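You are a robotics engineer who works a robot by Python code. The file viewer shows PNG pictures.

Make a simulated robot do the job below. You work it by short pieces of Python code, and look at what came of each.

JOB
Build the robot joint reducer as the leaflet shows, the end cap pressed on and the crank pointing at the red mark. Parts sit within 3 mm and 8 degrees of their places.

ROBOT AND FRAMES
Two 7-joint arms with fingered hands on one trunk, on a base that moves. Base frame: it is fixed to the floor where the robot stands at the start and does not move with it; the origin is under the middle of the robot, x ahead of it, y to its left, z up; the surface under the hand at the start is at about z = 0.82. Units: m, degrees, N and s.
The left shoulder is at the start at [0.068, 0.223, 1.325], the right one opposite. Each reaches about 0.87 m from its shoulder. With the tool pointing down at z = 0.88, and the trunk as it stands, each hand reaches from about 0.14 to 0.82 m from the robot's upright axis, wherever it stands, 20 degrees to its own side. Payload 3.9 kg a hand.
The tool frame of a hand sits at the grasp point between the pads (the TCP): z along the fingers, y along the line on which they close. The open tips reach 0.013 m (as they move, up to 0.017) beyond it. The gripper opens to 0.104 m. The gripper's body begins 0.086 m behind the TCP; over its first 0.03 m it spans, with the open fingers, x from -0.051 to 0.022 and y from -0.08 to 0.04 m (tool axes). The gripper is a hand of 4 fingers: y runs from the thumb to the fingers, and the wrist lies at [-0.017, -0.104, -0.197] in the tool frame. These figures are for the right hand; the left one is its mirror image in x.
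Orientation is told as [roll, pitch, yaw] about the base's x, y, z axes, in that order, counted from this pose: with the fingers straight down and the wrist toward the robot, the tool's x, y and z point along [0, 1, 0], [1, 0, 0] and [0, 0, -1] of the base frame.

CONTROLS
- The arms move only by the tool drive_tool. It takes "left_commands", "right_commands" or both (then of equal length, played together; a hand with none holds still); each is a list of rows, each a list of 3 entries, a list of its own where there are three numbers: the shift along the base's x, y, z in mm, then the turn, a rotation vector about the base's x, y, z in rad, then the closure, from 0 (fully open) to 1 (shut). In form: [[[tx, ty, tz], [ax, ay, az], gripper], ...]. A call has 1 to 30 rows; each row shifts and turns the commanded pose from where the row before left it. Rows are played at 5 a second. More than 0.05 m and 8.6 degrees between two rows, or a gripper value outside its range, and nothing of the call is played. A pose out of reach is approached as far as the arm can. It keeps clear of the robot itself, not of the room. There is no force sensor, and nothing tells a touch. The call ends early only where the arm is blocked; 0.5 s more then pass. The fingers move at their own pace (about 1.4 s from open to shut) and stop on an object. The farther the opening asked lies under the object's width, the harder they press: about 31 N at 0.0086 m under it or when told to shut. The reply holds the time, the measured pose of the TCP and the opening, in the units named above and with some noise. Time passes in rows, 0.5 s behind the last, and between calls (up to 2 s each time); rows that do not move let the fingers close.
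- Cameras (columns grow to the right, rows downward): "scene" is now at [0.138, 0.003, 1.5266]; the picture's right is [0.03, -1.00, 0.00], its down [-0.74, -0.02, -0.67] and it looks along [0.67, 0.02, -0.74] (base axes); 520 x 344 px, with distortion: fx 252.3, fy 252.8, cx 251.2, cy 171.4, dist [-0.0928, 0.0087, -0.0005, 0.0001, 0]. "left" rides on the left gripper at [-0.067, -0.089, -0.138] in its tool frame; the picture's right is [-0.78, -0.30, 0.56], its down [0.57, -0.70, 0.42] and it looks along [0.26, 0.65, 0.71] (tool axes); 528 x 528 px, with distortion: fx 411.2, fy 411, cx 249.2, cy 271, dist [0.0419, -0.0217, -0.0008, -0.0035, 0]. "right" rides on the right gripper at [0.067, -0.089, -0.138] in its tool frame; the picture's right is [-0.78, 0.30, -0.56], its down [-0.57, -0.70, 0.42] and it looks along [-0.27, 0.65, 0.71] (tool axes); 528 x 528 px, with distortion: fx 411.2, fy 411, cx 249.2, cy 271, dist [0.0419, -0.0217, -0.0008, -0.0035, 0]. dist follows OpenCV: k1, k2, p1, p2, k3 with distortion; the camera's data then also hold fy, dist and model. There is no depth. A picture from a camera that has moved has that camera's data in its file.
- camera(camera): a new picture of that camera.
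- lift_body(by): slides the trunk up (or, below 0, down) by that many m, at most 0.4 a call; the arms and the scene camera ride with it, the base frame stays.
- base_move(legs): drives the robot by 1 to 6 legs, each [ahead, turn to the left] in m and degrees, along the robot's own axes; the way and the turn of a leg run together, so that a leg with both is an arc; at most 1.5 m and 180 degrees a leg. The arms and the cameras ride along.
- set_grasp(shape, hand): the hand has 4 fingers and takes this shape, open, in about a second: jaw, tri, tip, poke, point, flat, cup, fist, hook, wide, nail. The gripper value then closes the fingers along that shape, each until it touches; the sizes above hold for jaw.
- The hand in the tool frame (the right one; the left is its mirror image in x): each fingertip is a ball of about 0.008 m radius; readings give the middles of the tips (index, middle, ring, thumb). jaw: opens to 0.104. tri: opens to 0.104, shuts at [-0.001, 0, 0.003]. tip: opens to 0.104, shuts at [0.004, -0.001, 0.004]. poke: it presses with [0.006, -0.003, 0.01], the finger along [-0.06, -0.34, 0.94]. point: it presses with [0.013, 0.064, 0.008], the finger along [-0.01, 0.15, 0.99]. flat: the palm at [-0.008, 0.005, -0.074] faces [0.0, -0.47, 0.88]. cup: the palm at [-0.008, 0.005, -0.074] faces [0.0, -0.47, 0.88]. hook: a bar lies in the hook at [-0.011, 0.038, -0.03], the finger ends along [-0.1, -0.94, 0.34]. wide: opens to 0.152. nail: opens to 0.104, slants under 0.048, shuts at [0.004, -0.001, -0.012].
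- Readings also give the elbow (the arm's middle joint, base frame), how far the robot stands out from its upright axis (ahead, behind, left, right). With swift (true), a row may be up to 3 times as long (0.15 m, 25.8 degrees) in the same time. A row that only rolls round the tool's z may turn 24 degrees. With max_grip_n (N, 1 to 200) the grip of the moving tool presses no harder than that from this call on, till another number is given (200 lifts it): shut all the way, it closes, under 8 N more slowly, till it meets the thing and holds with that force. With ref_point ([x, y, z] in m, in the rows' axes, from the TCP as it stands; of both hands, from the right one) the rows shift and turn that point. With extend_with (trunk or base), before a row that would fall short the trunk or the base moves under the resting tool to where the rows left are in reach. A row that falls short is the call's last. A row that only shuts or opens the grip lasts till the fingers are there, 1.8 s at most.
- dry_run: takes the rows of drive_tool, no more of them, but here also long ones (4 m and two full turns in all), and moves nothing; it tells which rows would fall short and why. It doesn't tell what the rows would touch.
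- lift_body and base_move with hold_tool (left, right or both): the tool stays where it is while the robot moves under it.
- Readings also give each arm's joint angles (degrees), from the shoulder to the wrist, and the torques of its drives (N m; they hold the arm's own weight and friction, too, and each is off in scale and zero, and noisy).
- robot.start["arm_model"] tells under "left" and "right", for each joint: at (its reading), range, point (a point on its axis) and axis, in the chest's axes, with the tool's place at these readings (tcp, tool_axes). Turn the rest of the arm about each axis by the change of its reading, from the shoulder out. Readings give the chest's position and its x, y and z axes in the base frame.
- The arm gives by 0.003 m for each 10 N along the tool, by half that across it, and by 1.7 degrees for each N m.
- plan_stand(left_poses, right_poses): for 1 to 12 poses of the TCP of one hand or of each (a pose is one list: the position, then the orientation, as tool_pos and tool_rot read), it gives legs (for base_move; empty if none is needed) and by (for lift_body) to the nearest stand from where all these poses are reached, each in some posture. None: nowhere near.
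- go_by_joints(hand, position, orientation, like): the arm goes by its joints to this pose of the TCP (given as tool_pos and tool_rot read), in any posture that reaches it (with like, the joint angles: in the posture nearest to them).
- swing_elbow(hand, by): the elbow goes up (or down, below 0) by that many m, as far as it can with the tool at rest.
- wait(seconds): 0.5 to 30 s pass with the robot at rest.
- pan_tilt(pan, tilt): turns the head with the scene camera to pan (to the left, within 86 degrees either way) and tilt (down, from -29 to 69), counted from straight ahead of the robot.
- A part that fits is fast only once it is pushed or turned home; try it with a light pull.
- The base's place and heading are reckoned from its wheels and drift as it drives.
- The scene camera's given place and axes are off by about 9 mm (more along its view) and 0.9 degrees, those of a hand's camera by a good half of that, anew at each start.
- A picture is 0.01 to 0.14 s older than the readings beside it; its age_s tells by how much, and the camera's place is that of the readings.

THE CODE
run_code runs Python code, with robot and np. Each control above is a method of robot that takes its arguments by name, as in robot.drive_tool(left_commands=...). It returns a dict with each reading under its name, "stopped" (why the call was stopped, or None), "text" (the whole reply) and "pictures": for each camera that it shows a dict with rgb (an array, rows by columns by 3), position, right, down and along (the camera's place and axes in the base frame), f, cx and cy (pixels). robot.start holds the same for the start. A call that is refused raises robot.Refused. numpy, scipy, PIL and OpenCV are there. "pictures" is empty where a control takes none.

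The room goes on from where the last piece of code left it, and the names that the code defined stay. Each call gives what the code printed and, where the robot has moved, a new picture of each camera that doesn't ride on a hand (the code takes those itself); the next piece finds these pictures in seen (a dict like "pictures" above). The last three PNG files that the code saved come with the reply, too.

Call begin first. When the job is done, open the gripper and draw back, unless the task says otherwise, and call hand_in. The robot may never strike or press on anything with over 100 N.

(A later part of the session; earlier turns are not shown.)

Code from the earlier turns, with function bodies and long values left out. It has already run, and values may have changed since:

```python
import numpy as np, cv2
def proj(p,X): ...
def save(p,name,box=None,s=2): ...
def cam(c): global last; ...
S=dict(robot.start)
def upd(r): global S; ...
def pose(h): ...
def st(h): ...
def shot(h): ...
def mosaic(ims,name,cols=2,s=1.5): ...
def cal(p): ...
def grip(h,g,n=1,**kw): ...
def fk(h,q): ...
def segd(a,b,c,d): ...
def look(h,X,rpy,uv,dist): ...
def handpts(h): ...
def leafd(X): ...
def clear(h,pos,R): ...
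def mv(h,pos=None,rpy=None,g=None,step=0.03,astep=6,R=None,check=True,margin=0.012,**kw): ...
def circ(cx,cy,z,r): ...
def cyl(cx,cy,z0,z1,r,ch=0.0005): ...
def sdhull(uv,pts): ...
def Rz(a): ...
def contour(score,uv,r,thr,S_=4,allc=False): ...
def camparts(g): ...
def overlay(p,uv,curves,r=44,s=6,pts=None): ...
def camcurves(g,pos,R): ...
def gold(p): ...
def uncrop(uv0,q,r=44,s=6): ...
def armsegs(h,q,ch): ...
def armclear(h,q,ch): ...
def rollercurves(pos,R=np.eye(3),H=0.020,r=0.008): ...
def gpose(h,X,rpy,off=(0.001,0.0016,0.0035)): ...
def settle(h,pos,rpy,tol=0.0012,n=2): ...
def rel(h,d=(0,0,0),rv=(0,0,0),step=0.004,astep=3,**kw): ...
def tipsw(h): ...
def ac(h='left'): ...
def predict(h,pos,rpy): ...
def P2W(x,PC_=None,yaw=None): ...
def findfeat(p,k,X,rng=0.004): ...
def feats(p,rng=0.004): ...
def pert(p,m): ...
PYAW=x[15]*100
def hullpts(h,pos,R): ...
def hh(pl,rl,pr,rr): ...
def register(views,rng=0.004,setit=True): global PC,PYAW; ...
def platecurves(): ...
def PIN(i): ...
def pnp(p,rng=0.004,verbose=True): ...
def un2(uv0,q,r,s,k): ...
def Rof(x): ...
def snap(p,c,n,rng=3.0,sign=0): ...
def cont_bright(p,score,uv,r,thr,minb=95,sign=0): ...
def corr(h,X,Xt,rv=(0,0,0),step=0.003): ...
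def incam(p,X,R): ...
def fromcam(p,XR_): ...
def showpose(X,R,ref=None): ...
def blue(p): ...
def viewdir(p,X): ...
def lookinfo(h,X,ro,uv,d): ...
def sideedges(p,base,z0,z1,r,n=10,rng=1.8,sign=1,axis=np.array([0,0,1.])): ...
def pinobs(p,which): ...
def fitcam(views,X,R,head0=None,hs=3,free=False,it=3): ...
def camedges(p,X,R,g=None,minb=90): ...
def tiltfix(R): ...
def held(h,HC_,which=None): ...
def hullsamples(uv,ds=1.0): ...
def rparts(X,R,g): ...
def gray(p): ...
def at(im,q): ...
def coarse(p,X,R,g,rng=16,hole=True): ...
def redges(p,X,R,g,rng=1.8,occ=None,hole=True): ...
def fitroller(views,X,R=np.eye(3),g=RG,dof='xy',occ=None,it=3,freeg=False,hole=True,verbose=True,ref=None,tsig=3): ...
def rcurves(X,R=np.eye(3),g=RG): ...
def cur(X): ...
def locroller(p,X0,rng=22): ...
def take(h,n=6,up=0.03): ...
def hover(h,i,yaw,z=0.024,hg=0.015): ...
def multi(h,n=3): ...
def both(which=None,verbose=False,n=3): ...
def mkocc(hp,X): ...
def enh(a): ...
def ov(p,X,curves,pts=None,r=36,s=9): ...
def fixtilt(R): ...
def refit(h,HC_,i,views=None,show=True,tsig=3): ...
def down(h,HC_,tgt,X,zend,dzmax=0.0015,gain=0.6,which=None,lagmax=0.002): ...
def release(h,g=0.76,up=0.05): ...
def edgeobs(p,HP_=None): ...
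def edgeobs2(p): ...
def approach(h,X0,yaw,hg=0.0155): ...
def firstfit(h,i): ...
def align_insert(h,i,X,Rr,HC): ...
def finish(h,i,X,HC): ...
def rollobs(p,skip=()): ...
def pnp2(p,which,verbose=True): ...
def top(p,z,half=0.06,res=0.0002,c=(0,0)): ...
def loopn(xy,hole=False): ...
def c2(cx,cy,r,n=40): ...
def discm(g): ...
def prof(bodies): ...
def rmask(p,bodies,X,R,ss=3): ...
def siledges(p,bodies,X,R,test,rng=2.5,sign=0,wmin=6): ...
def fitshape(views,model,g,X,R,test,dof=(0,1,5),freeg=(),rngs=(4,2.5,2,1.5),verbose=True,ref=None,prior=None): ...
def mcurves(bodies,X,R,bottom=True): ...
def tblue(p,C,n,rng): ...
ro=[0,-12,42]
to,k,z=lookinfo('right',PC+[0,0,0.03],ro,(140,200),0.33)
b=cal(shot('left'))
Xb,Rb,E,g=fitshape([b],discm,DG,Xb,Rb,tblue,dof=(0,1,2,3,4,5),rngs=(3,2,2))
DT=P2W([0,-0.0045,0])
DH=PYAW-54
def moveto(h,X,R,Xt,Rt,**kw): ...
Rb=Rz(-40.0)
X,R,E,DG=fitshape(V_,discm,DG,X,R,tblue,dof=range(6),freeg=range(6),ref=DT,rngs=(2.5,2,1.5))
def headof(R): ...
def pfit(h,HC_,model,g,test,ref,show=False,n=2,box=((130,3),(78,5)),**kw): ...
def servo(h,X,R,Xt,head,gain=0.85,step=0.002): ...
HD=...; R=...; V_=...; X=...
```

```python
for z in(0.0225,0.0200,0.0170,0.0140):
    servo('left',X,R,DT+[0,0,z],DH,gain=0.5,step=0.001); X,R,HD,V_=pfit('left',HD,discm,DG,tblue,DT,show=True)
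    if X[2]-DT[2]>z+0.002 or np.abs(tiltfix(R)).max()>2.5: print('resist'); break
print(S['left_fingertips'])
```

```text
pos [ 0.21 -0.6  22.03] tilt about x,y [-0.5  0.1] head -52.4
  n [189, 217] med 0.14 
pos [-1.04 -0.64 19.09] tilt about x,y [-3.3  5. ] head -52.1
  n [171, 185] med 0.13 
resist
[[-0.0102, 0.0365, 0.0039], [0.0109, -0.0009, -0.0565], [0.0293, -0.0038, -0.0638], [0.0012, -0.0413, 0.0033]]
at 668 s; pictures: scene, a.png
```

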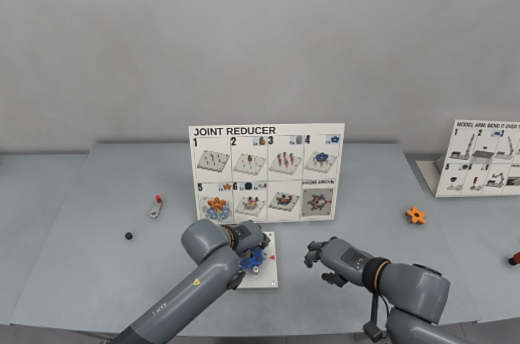

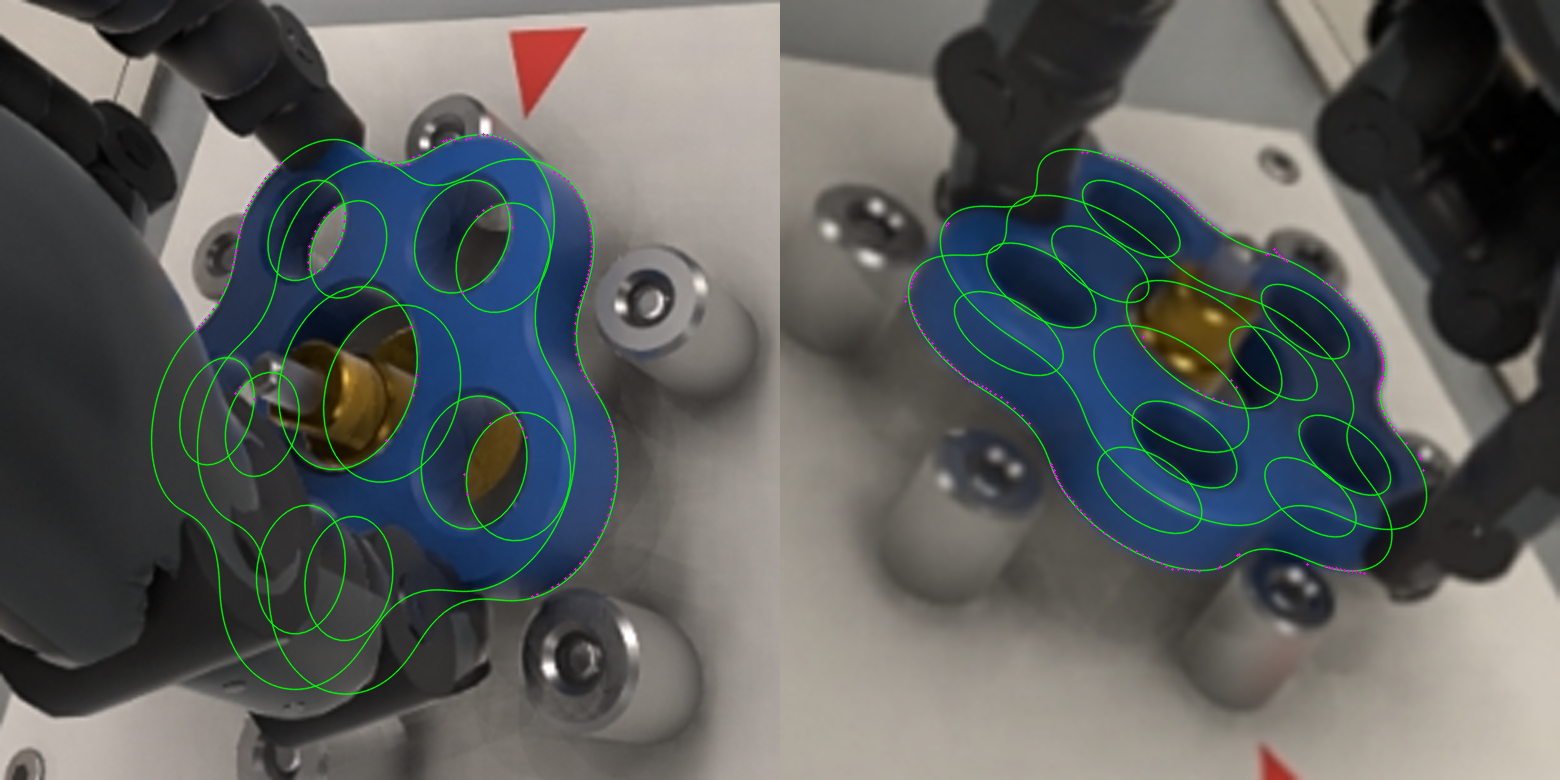

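```python
rel('left',(0.0011,0.0009,0.0005),step=0.001); X,R,HD,V_=pfit('left',HD,discm,DG,tblue,DT)
servo('left',X,R,DT+[0,0,0.0195],DH,gain=0.7,step=0.001); X,R,HD,V_=pfit('left',HD,discm,DG,tblue,DT,show=True); st('left')
```

```text
pos [ 0.1  -0.09 19.48] tilt about x,y [-3.3  4.6] head -52.1
  n [179, 190] med 0.13 
pos [-0.02 -0.26 20.04] tilt about x,y [-3.4  4.8] head -51.9
  n [186, 199] med 0.13 
left [0.4107 0.0073 0.8699] [4.8, -1.3, -48.5] w 0.0626 q [-5.1, 17.5, -48.2, 114.4, 3.3, -59.7, -0.4] t 670.7
at 671 s; pictures: scene, a.png
```

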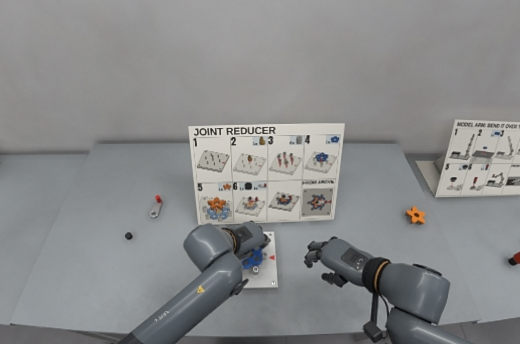

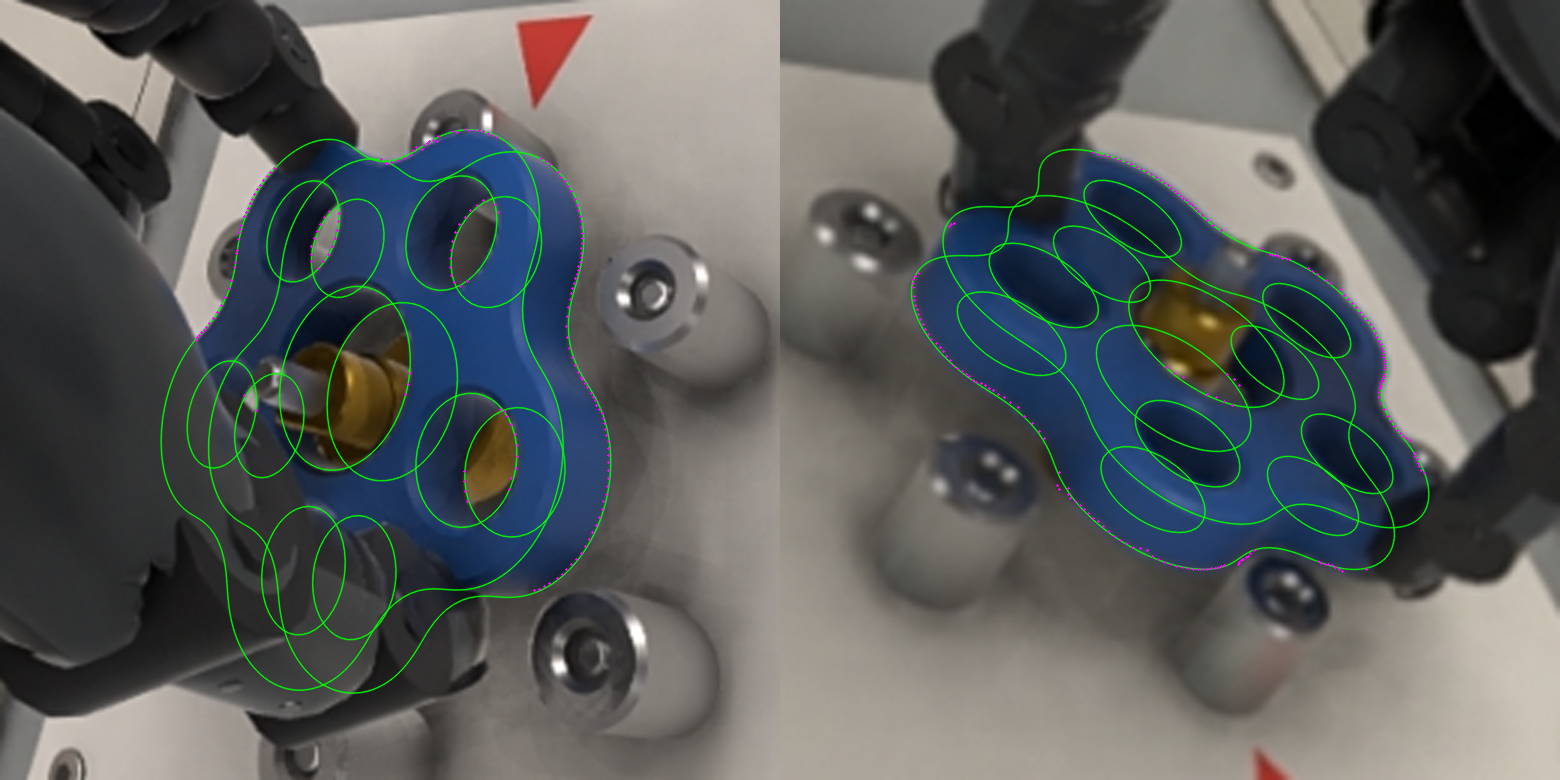

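```python
rel('left',(0,0.0009,0.0),step=0.0005); X,R,HD,V_=pfit('left',HD,discm,DG,tblue,DT)
t=tiltfix(R); corr('left',X,X-[0,0,0.0003],(t[0]*0.5,t[1]*0.5,0),step=0.001); X,R,HD,V_=pfit('left',HD,discm,DG,tblue,DT,show=True); st('left')
```

```text
pos [-0.69  0.52 19.84] tilt about x,y [-3.4  4.5] head -51.9
  n [190, 215] med 0.13 
pos [-0.64  0.53 19.53] tilt about x,y [-3.   4.4] head -51.9
  n [182, 215] med 0.12 
left [0.4106 0.0083 0.8691] [7.7, -1.3, -48.5] w 0.0629 q [-6.0, 17.4, -49.4, 114.3, -1.2, -58.9, 0.3] t 673.1
at 673 s; pictures: scene, a.png
```

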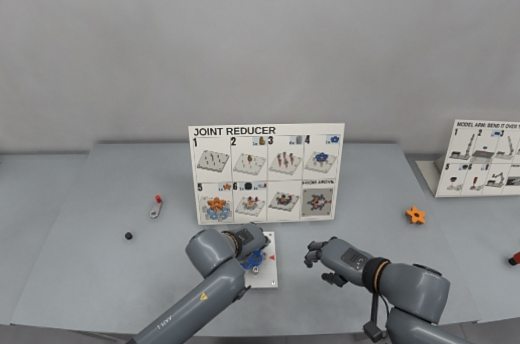

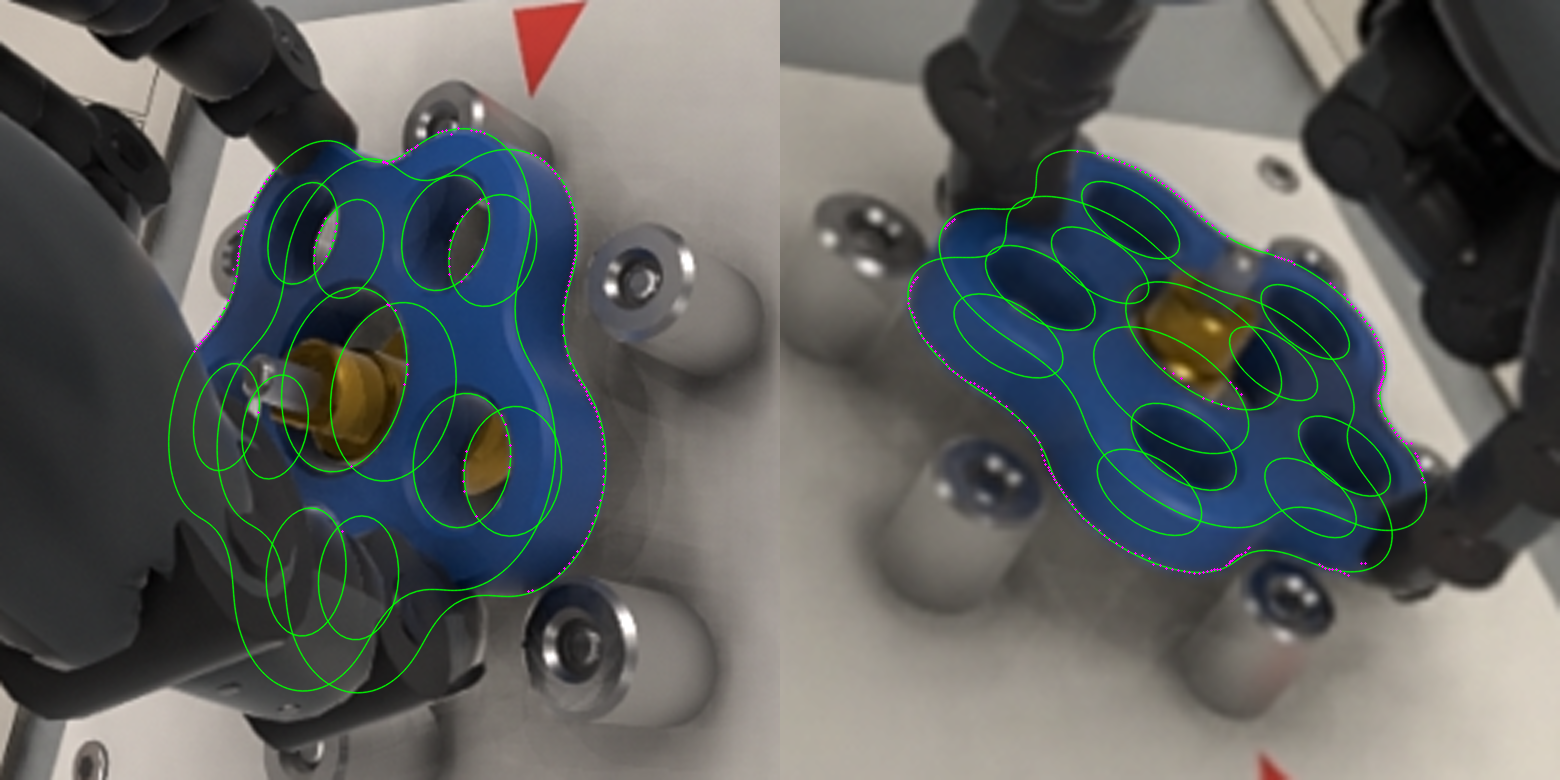

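```python
rel('left',(0.0012,0.0004,0.0),step=0.0005); X,R,HD,V_=pfit('left',HD,discm,DG,tblue,DT)
e=X-DT; rel('left',(0.0006-e[0],0.0007-e[1],-0.0015),step=0.0005); X,R,HD,V_=pfit('left',HD,discm,DG,tblue,DT,show=True); st('left')
```

```text
pos [-0.52  0.49 19.59] tilt about x,y [-3.1  4.4] head -52.0
  n [183, 208] med 0.13 
pos [-0.06  0.34 18.47] tilt about x,y [-2.3  3.2] head -51.8
  n [180, 186] med 0.12 
left [0.4122 0.0096 0.868 ] [7.6, -1.3, -48.7] w 0.0633 q [-5.7, 17.3, -49.3, 113.9, -0.8, -58.8, 0.2] t 675.9
at 676 s; pictures: scene, a.png
```

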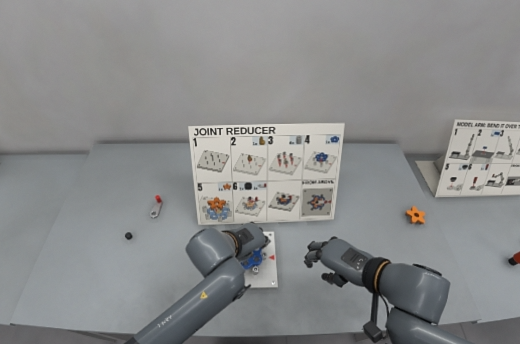

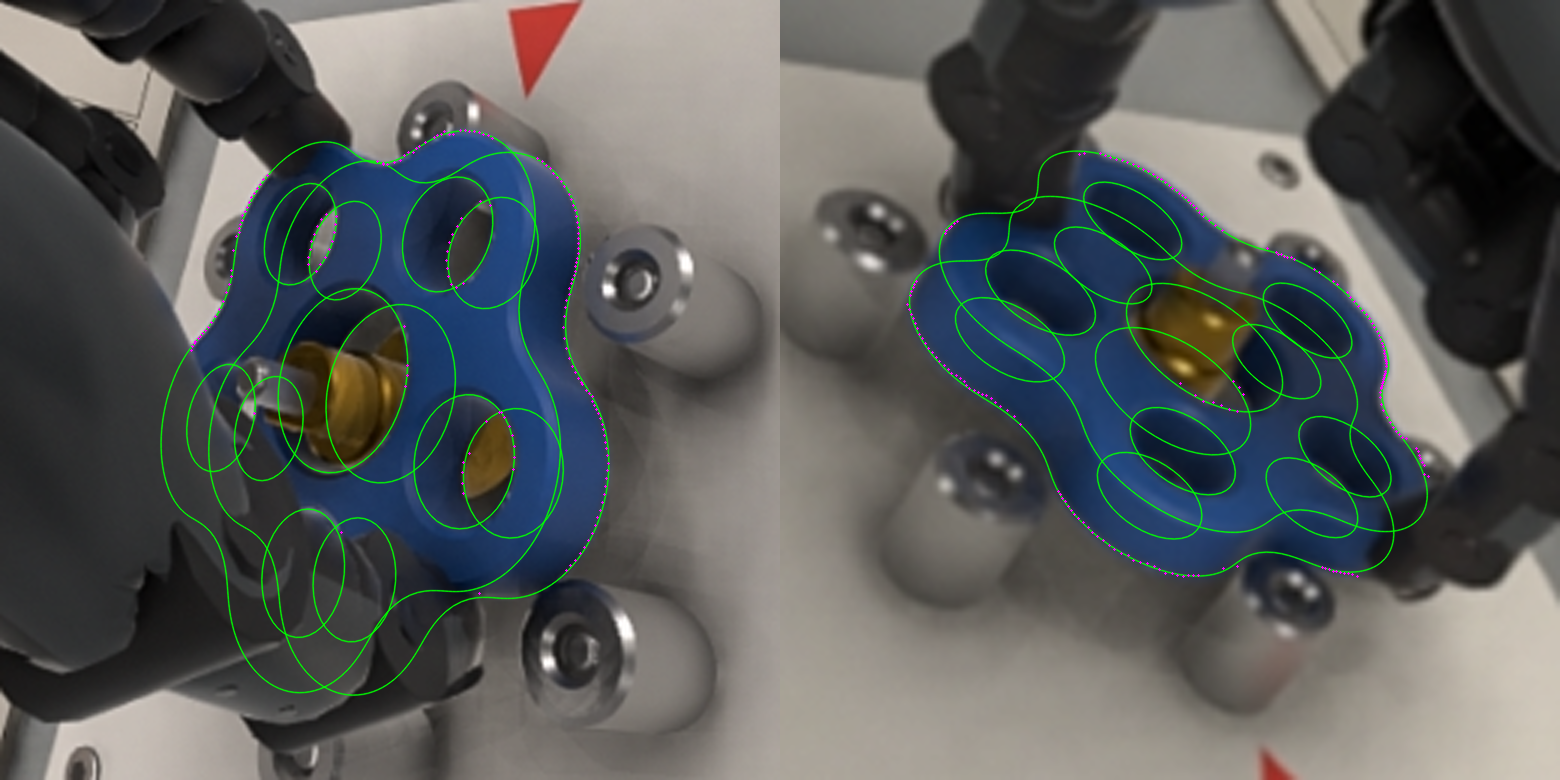

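```python
import inspect
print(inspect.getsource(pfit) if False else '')
st('left'); st('right')
try:
    out=pfit('left',HD,discm,DG,tblue,DT,show=True)
    print(type(out))
except Exception as e:
    import traceback; traceback.print_exc()
```

```text
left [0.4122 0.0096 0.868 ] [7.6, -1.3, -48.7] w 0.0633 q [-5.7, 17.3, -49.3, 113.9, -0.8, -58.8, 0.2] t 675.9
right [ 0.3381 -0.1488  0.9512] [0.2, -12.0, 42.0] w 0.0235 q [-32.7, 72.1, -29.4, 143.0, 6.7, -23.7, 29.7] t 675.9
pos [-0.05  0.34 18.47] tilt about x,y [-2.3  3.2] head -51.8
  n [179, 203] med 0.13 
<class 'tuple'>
at 676 s; pictures: scene, a.png
```

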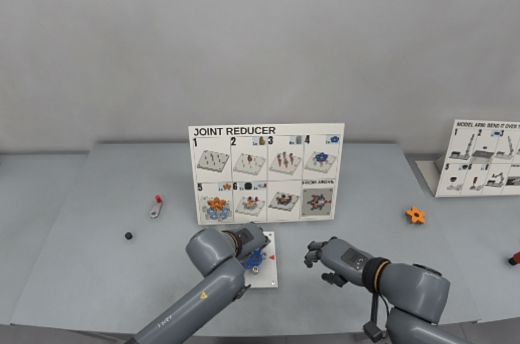

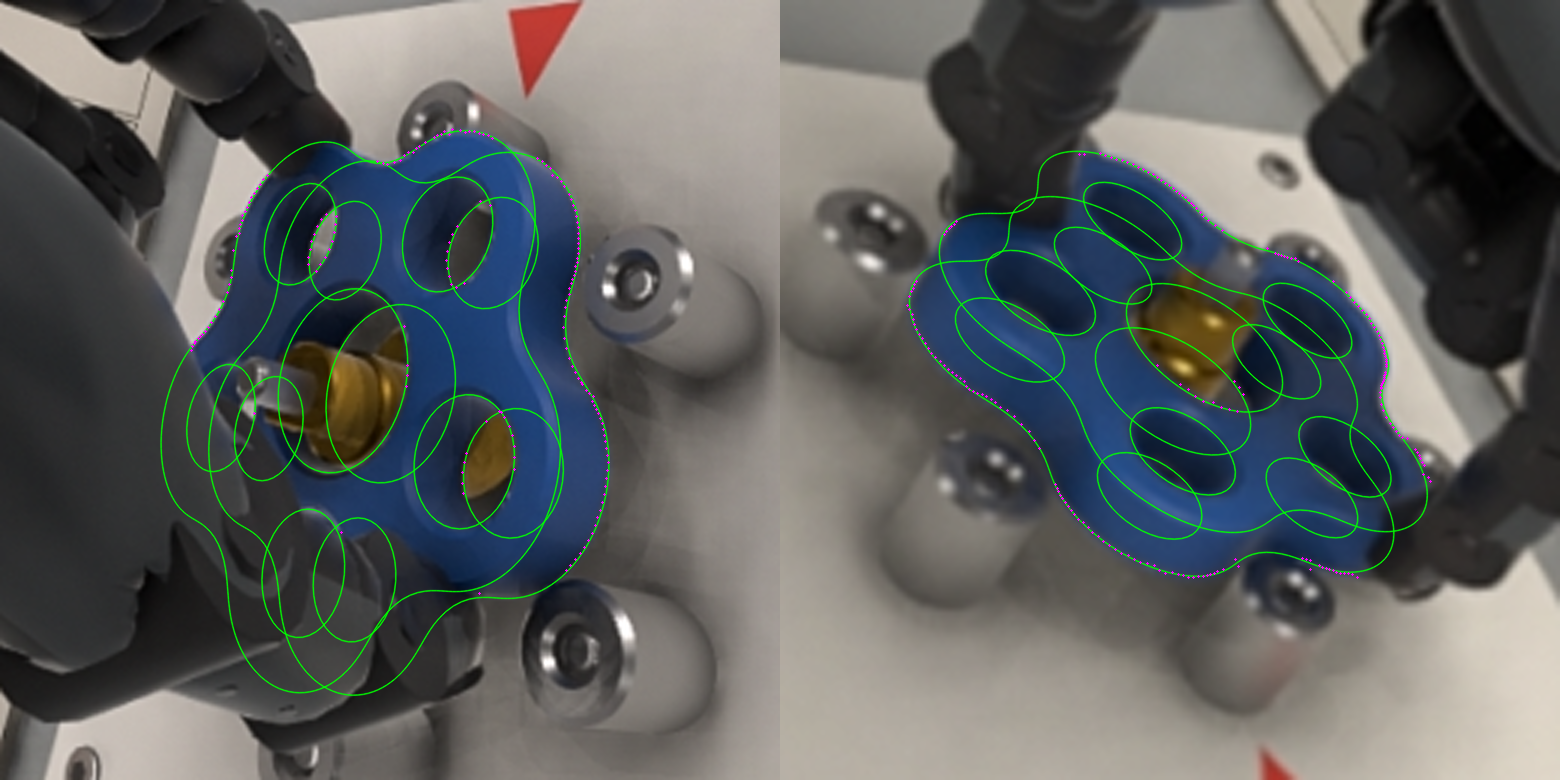

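```python
X,R,HD,V=out
for k in range(2):
    rel('left',(0.0001,0.0,-0.0015),step=0.002)
    X,R,HD,V=pfit('left',HD,discm,DG,tblue,DT,show=(k==1)); st('left')
```

```text
pos [-0.01  0.43 16.8 ] tilt about x,y [-0.8  1.3] head -52.3
  n [142, 202] med 0.15 
left [0.4108 0.0094 0.8659] [7.6, -1.3, -48.7] w 0.0631 q [-5.7, 17.4, -49.3, 113.7, -0.7, -58.4, 0.1] t 677.4
pos [ 0.51  0.4  15.  ] tilt about x,y [ 0.2 -0.1] head -52.6
  n [126, 198] med 0.14 
left [0.4115 0.009  0.8646] [7.6, -1.3, -48.7] w 0.0631 q [-5.7, 17.3, -49.4, 113.3, -0.8, -58.2, 0.2] t 678.4
at 678 s; pictures: scene, a.png
```

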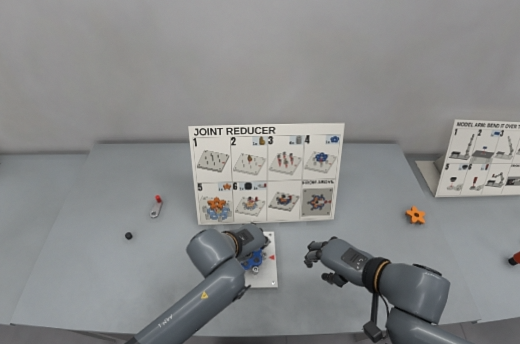

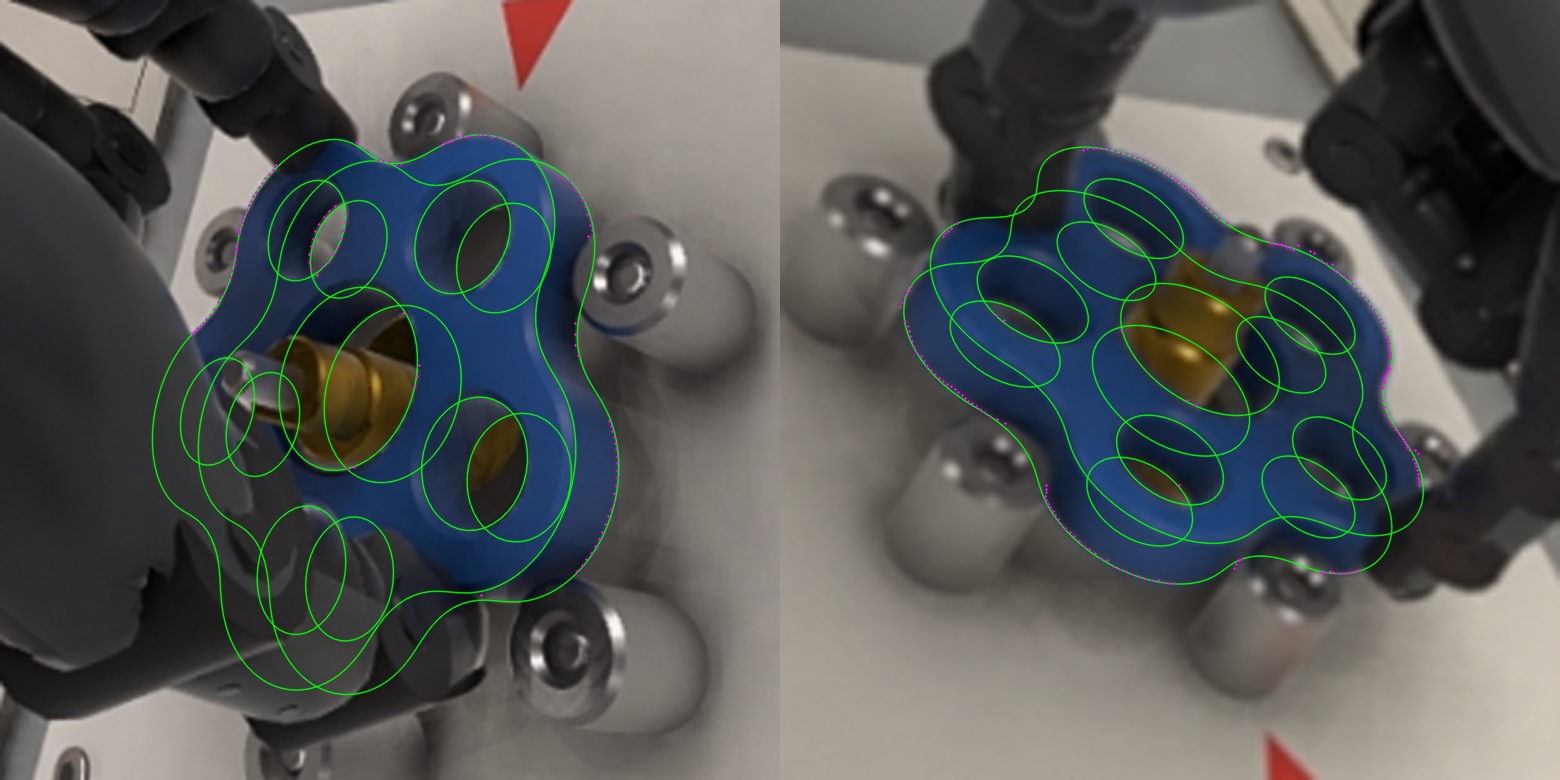

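```python
for k in range(3):
    e=X-DT
    rel('left',(-e[0]*0.6,-e[1]*0.6,-0.0015),step=0.002)
    z0=X[2]
    X,R,HD,V=pfit('left',HD,discm,DG,tblue,DT,show=True); st('left')
    if z0-X[2]<0.0006 or np.abs(tiltfix(R)).max()>2.5: break
```

```text
pos [ 0.59  0.42 13.91] tilt about x,y [ 0.5 -0.9] head -52.8
  n [130, 186] med 0.14 
left [0.4124 0.0081 0.8626] [7.6, -1.3, -48.7] w 0.0631 q [-5.8, 17.3, -49.4, 113.1, -0.8, -57.9, 0.2] t 679.5
pos [ 0.57  0.46 12.66] tilt about x,y [ 1.5 -2.4] head -53.0
  n [113, 173] med 0.13 
left [0.4107 0.0085 0.8608] [7.6, -1.3, -48.7] w 0.0631 q [-5.8, 17.3, -49.4, 112.9, -0.9, -57.7, 0.2] t 680.4
pos [ 0.58  0.42 11.56] tilt about x,y [ 0.1 -0.1] head -53.0
  n [115, 162] med 0.14 
left [0.4113 0.0085 0.8604] [7.7, -1.3, -48.7] w 0.063 q [-5.9, 17.2, -49.5, 112.7, -1.2, -57.5, 0.3] t 681.4
at 681 s; pictures: scene, a.png
```

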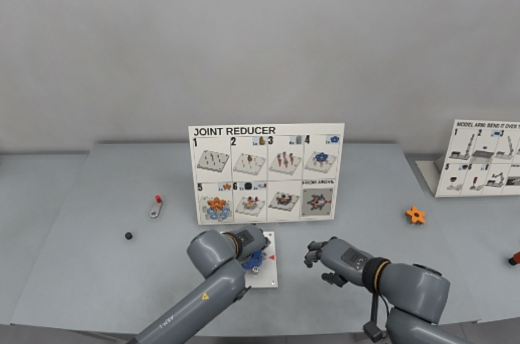

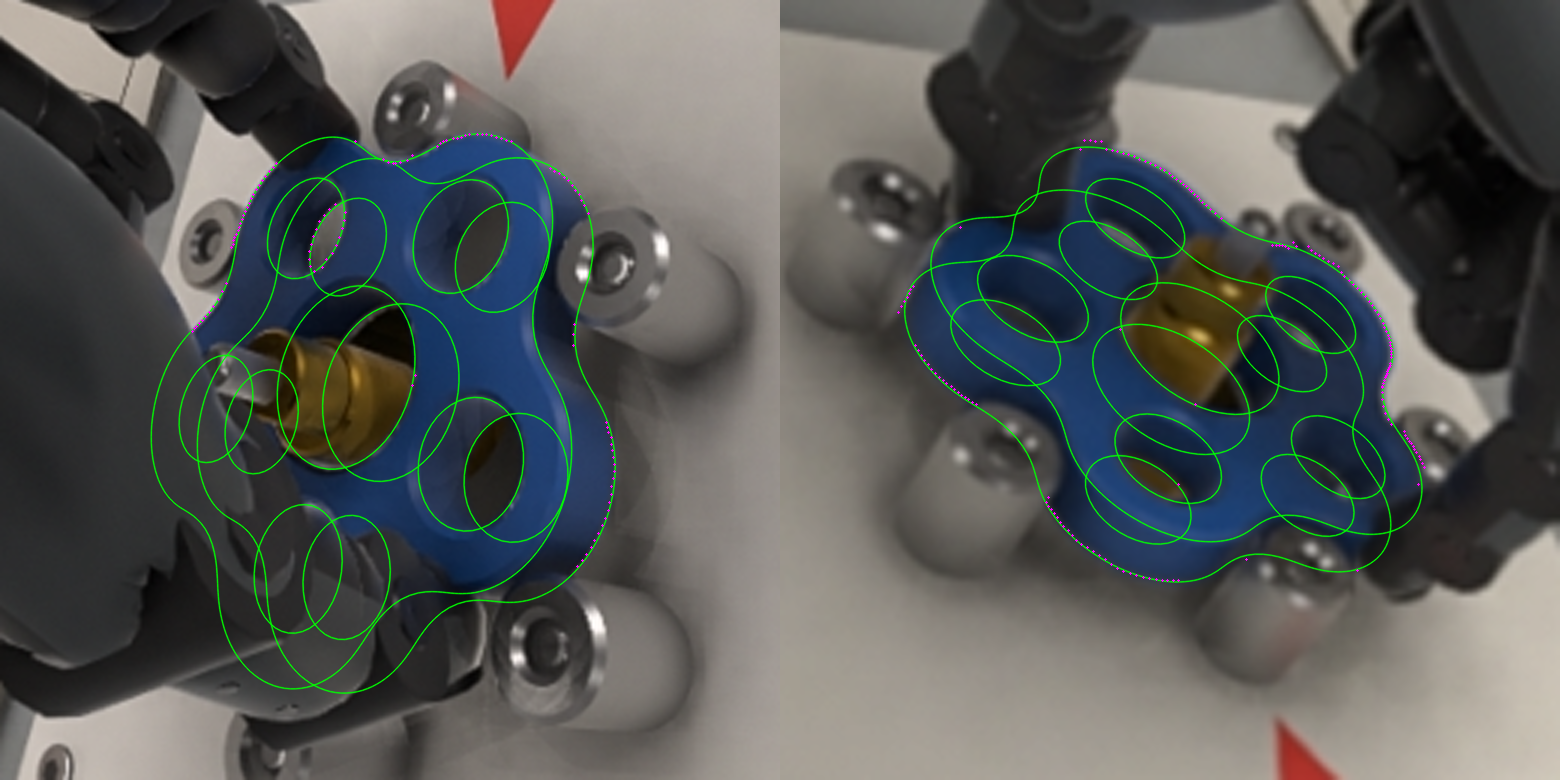

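```python
for k in range(2):
    rel('left',(0.0003,0.0002,-0.0015) if k==0 else (0,0,-0.0015),step=0.002)
    z0=X[2]
    X,R,HD,V=pfit('left',HD,discm,DG,tblue,DT,show=True); st('left')
    if z0-X[2]<0.0006 or np.abs(tiltfix(R)).max()>2.5: break
```

```text
pos [ 0.37  0.3  10.8 ] tilt about x,y [-0.9  1.6] head -53.1
  n [111, 149] med 0.14 
left [0.4127 0.0072 0.8598] [7.7, -1.3, -48.7] w 0.0627 q [-5.8, 17.2, -49.5, 112.5, -1.2, -57.4, 0.3] t 682.6
pos [-0.02  0.09  7.9 ] tilt about x,y [-2.1  3. ] head -52.4
  n [118, 150] med 0.13 
left [0.4113 0.0097 0.8569] [7.8, -1.2, -48.6] w 0.0627 q [-5.9, 17.2, -49.5, 112.1, -1.2, -57.0, 0.3] t 683.5
at 683 s; pictures: scene, a.png
```

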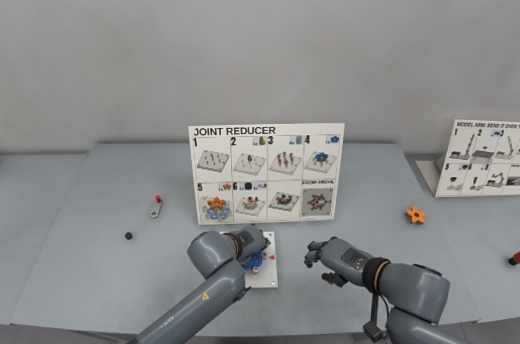

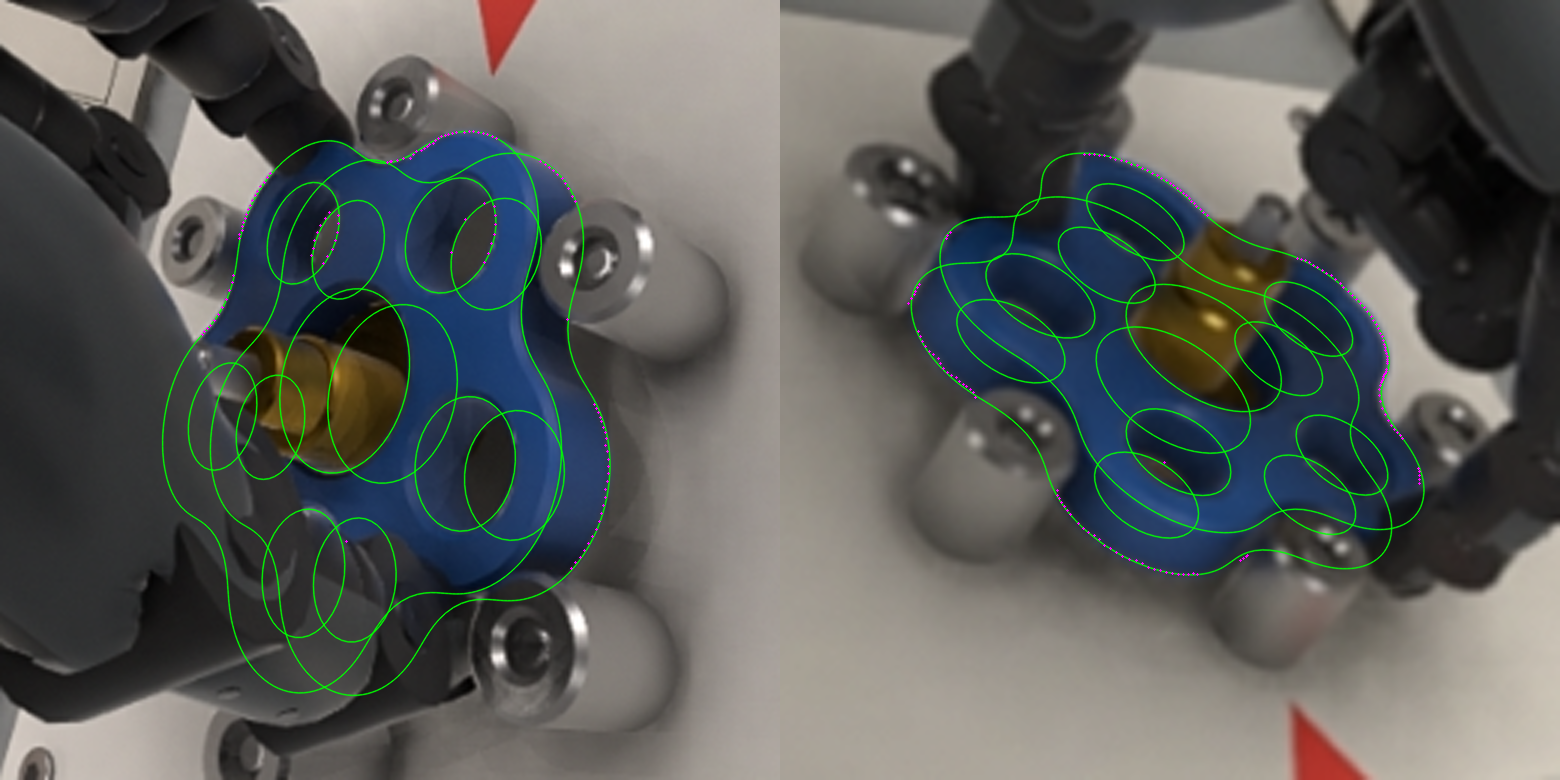

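```python
for k in range(4):
    rel('left',(0.0005,0.0004,-0.0015) if k==0 else (0,0,-0.0015),step=0.002)
    z0=X[2]
    X,R,HD,V=pfit('left',HD,discm,DG,tblue,DT,show=True); st('left')
    if z0-X[2]<0.0006 or np.abs(tiltfix(R)).max()>3.5: break
```

```text
pos [-0.13  0.    6.28] tilt about x,y [-2.1  2.8] head -52.0
  n [99, 153] med 0.13 
left [0.412  0.008  0.8552] [7.7, -1.3, -48.6] w 0.0627 q [-5.9, 17.2, -49.5, 111.7, -1.1, -56.6, 0.2] t 684.4
pos [-0.29 -0.07  4.97] tilt about x,y [-2.4  3.2] head -51.9
  n [92, 129] med 0.14 
left [0.4112 0.0089 0.8523] [7.7, -1.3, -48.6] w 0.0628 q [-5.8, 17.2, -49.5, 111.5, -1.0, -56.4, 0.3] t 685.4
pos [-0.3  -0.09  4.72] tilt about x,y [-2.6  3.6] head -52.0
  n [101, 151] med 0.12 
left [0.4113 0.0089 0.8529] [7.7, -1.3, -48.5] w 0.0627 q [-5.8, 17.1, -49.5, 111.3, -1.2, -56.3, 0.3] t 686.4
at 686 s; pictures: scene, a.png
```

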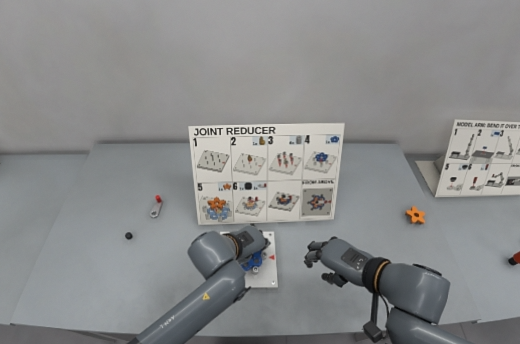

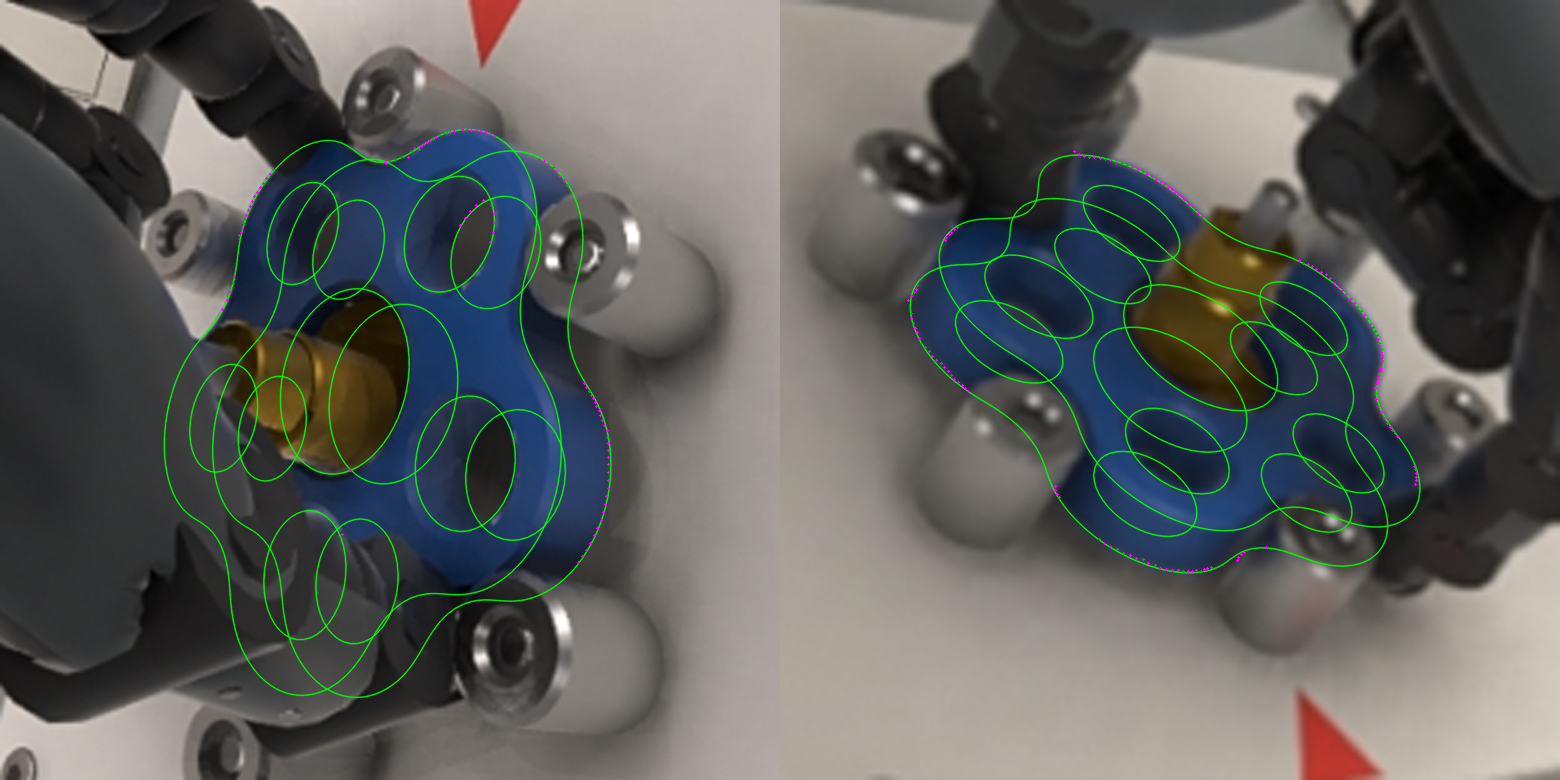

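```python
rel('left',(0,0,0.0012))
grip('left',0.33,2); st('left'); print(S['left_fingertips'])
V=both(n=2)
for z in (X[2]-DT[2],0.002,0.0):
    X2,R2,E,_=fitshape(V,discm,DG,DT+[0,0,z],Rz(DH),tblue,dof=range(6),ref=DT,rngs=(4,3,2,1.5))
mosaic([overlay(p,proj(p,X2)[0],mcurves(discm(DG),X2,R2),r=r,s=s,pts=e) for p,e,(r,s) in zip(V,E,((130,3),(78,5)))],'a.png',s=1)
```

```text
left [0.4134 0.0094 0.8525] [7.8, -1.3, -48.5] w 0.0683 q [-5.8, 17.2, -49.3, 111.3, -1.1, -56.2, 0.2] t 687.7
[[-0.0105, 0.0397, 0.004], [0.0109, -0.0009, -0.0565], [0.0293, -0.0038, -0.0638], [0.0004, -0.0429, 0.0032]]
pos [-0.23  0.14  0.75] tilt about x,y [ 0.2 -0.1] head -52.6
  n [132, 178] med 0.17 
pos [-0.23  0.14  0.75] tilt about x,y [ 0.2 -0.1] head -52.6
  n [132, 178] med 0.17 
pos [-0.23  0.14  0.75] tilt about x,y [ 0.2 -0.1] head -52.6
  n [131, 178] med 0.18
at 688 s; pictures: scene, a.png
```

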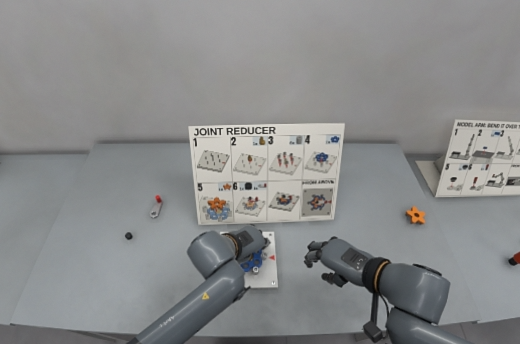

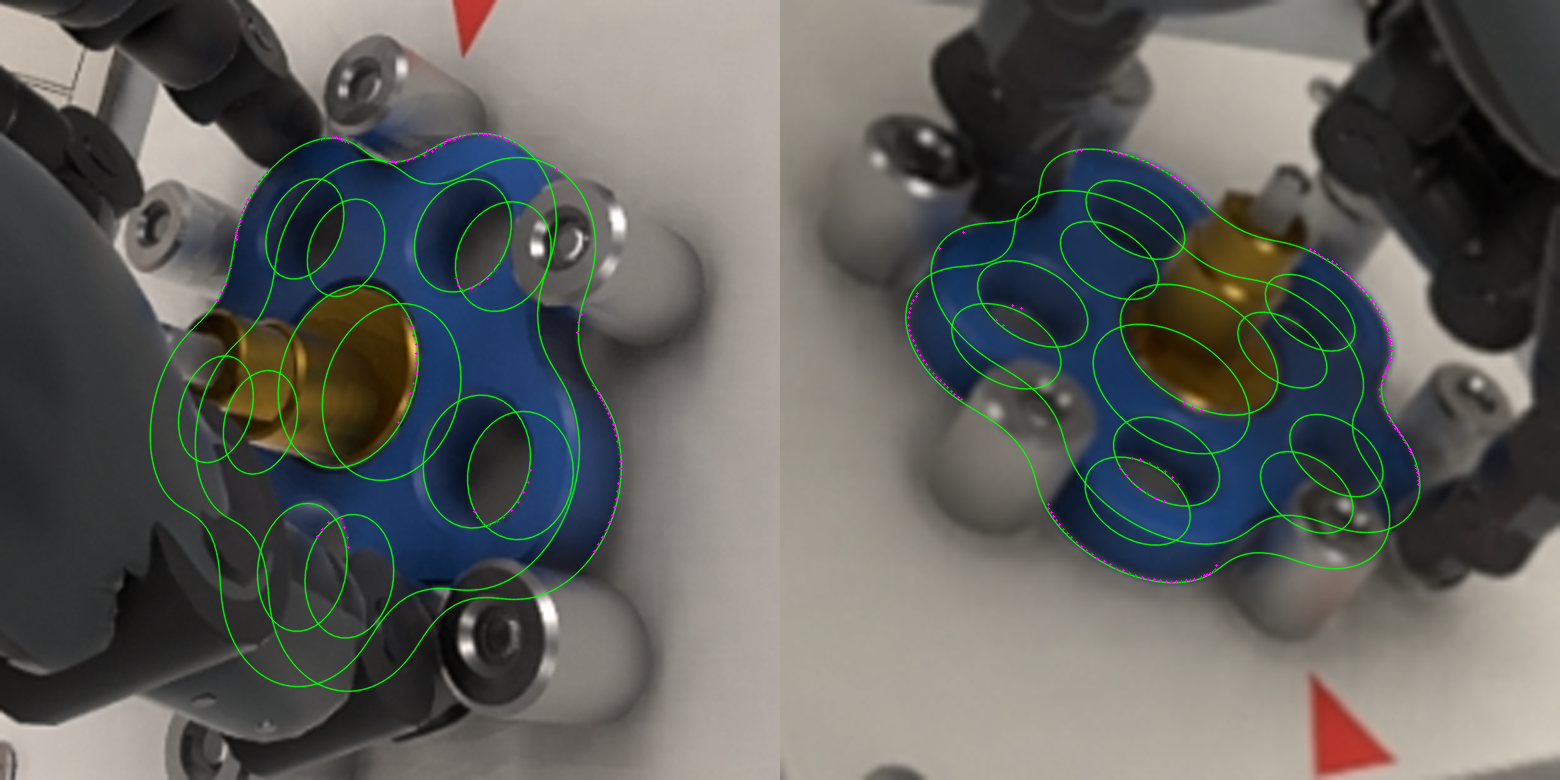

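```python
rel('left',(0.0004,0.0004,0.012),step=0.002)
rel('left',(0,0,0.018),step=0.004)
rel('left',(0,0,0.03),step=0.01)
st('left')
V=both(n=2,verbose=True)
X2,R2,E,_=fitshape(V,discm,DG,DT+[0,0,0.0005],Rz(DH),tblue,dof=range(6),ref=DT,rngs=(4,3,2,1.5))
mosaic(V,'a.png',s=1.5)
```

```text
left [0.4143 0.0114 0.9121] [7.8, -1.3, -48.5] w 0.0691 q [-4.3, 17.5, -48.6, 120.7, 0.5, -66.4, 0.1] t 692.3
left ['SFR', 'SNR', 'T'] [] [] [0, 0, 3, 3, 3, 3] []
right ['SFL', 'SFR', 'SNR', 'T'] [] [] [0, 0, 0, 0, 1, 1] []
pos [-0.04  0.03  0.65] tilt about x,y [0. 0.] head -52.8
  n [306, 223] med 0.14
at 693 s; pictures: scene, a.png
```

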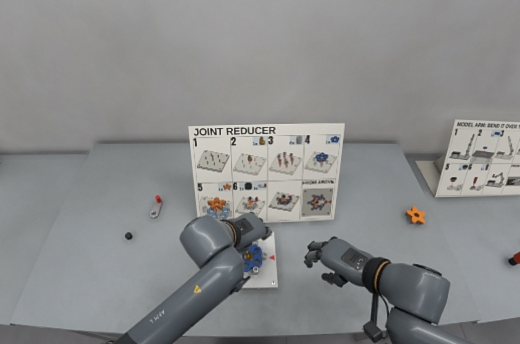

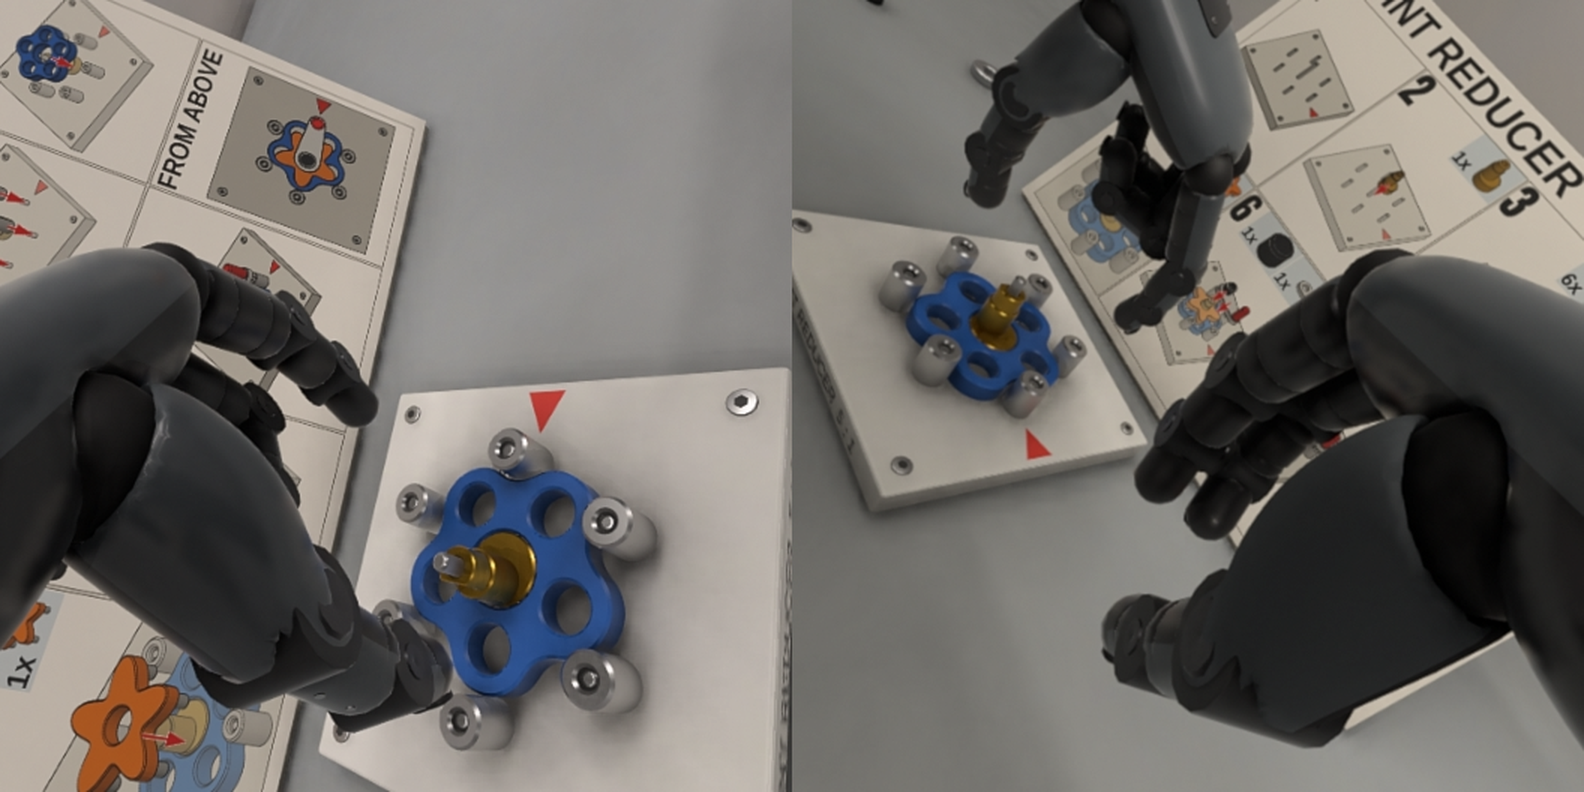

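```python
mv('left',[0.40,0.10,0.98],[0,0,-48])
mv('right',[0.40,-0.34,1.06],[0,0,45])
upd(robot.go_by_joints(hand='right',position=[0.40,-0.34,1.06],orientation=[0,0,45],like=[-15,35,15,130,65,-90,-35])); st('right')
ST0=cur([0.537,-0.53,0.835]); print(ST0)
for ro,uv in (([0,0,0],(130,200)),([0,-15,-30],(130,200)),([0,-10,30],(130,200)),([0,0,45],(130,200)),([0,0,-45],(130,200))):
    to,k,zm=lookinfo('right',ST0,ro,uv,0.27)
sc=cam('scene'); save(sc,'a.png',box=(360,150,520,290),s=7)
```

```text
right [ 0.3993 -0.3402  1.0611] [0.1, 0.0, 44.8] w 0.0235 q [-17.4, 35.9, 26.6, 135.9, 71.4, -92.4, -30.0] t 698.6
[ 0.54402687 -0.52222982  0.835     ]
[0, 0, 0] (130, 200) [ 0.449 -0.603  0.907] view (np.float64(4.0), np.float64(49.0), np.float64(0.28)) zmin 0.891 hh 0.544 [0.367 0.333]
[0, -15, -30] (130, 200) [ 0.408 -0.537  0.88 ] view (np.float64(-27.0), np.float64(34.0), np.float64(0.28)) zmin 0.852 hh 0.431 [0.414 0.281]
[0, -10, 30] (130, 200) [ 0.492 -0.645  0.889] view (np.float64(33.0), np.float64(39.0), np.float64(0.28)) zmin 0.866 hh 0.63 [0.314 0.341]
[0, 0, 45] (130, 200) [ 0.534 -0.646  0.907] view (np.float64(49.0), np.float64(49.0), np.float64(0.28)) zmin 0.891 hh 0.624 [0.268 0.325]
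[0, 0, -45] (130, 200) [ 0.42  -0.512  0.907] view (np.float64(-41.0), np.float64(49.0), np.float64(0.28)) zmin 0.891 hh 0.407 [0.4   0.251]
at 699 s; pictures: scene, a.png
```

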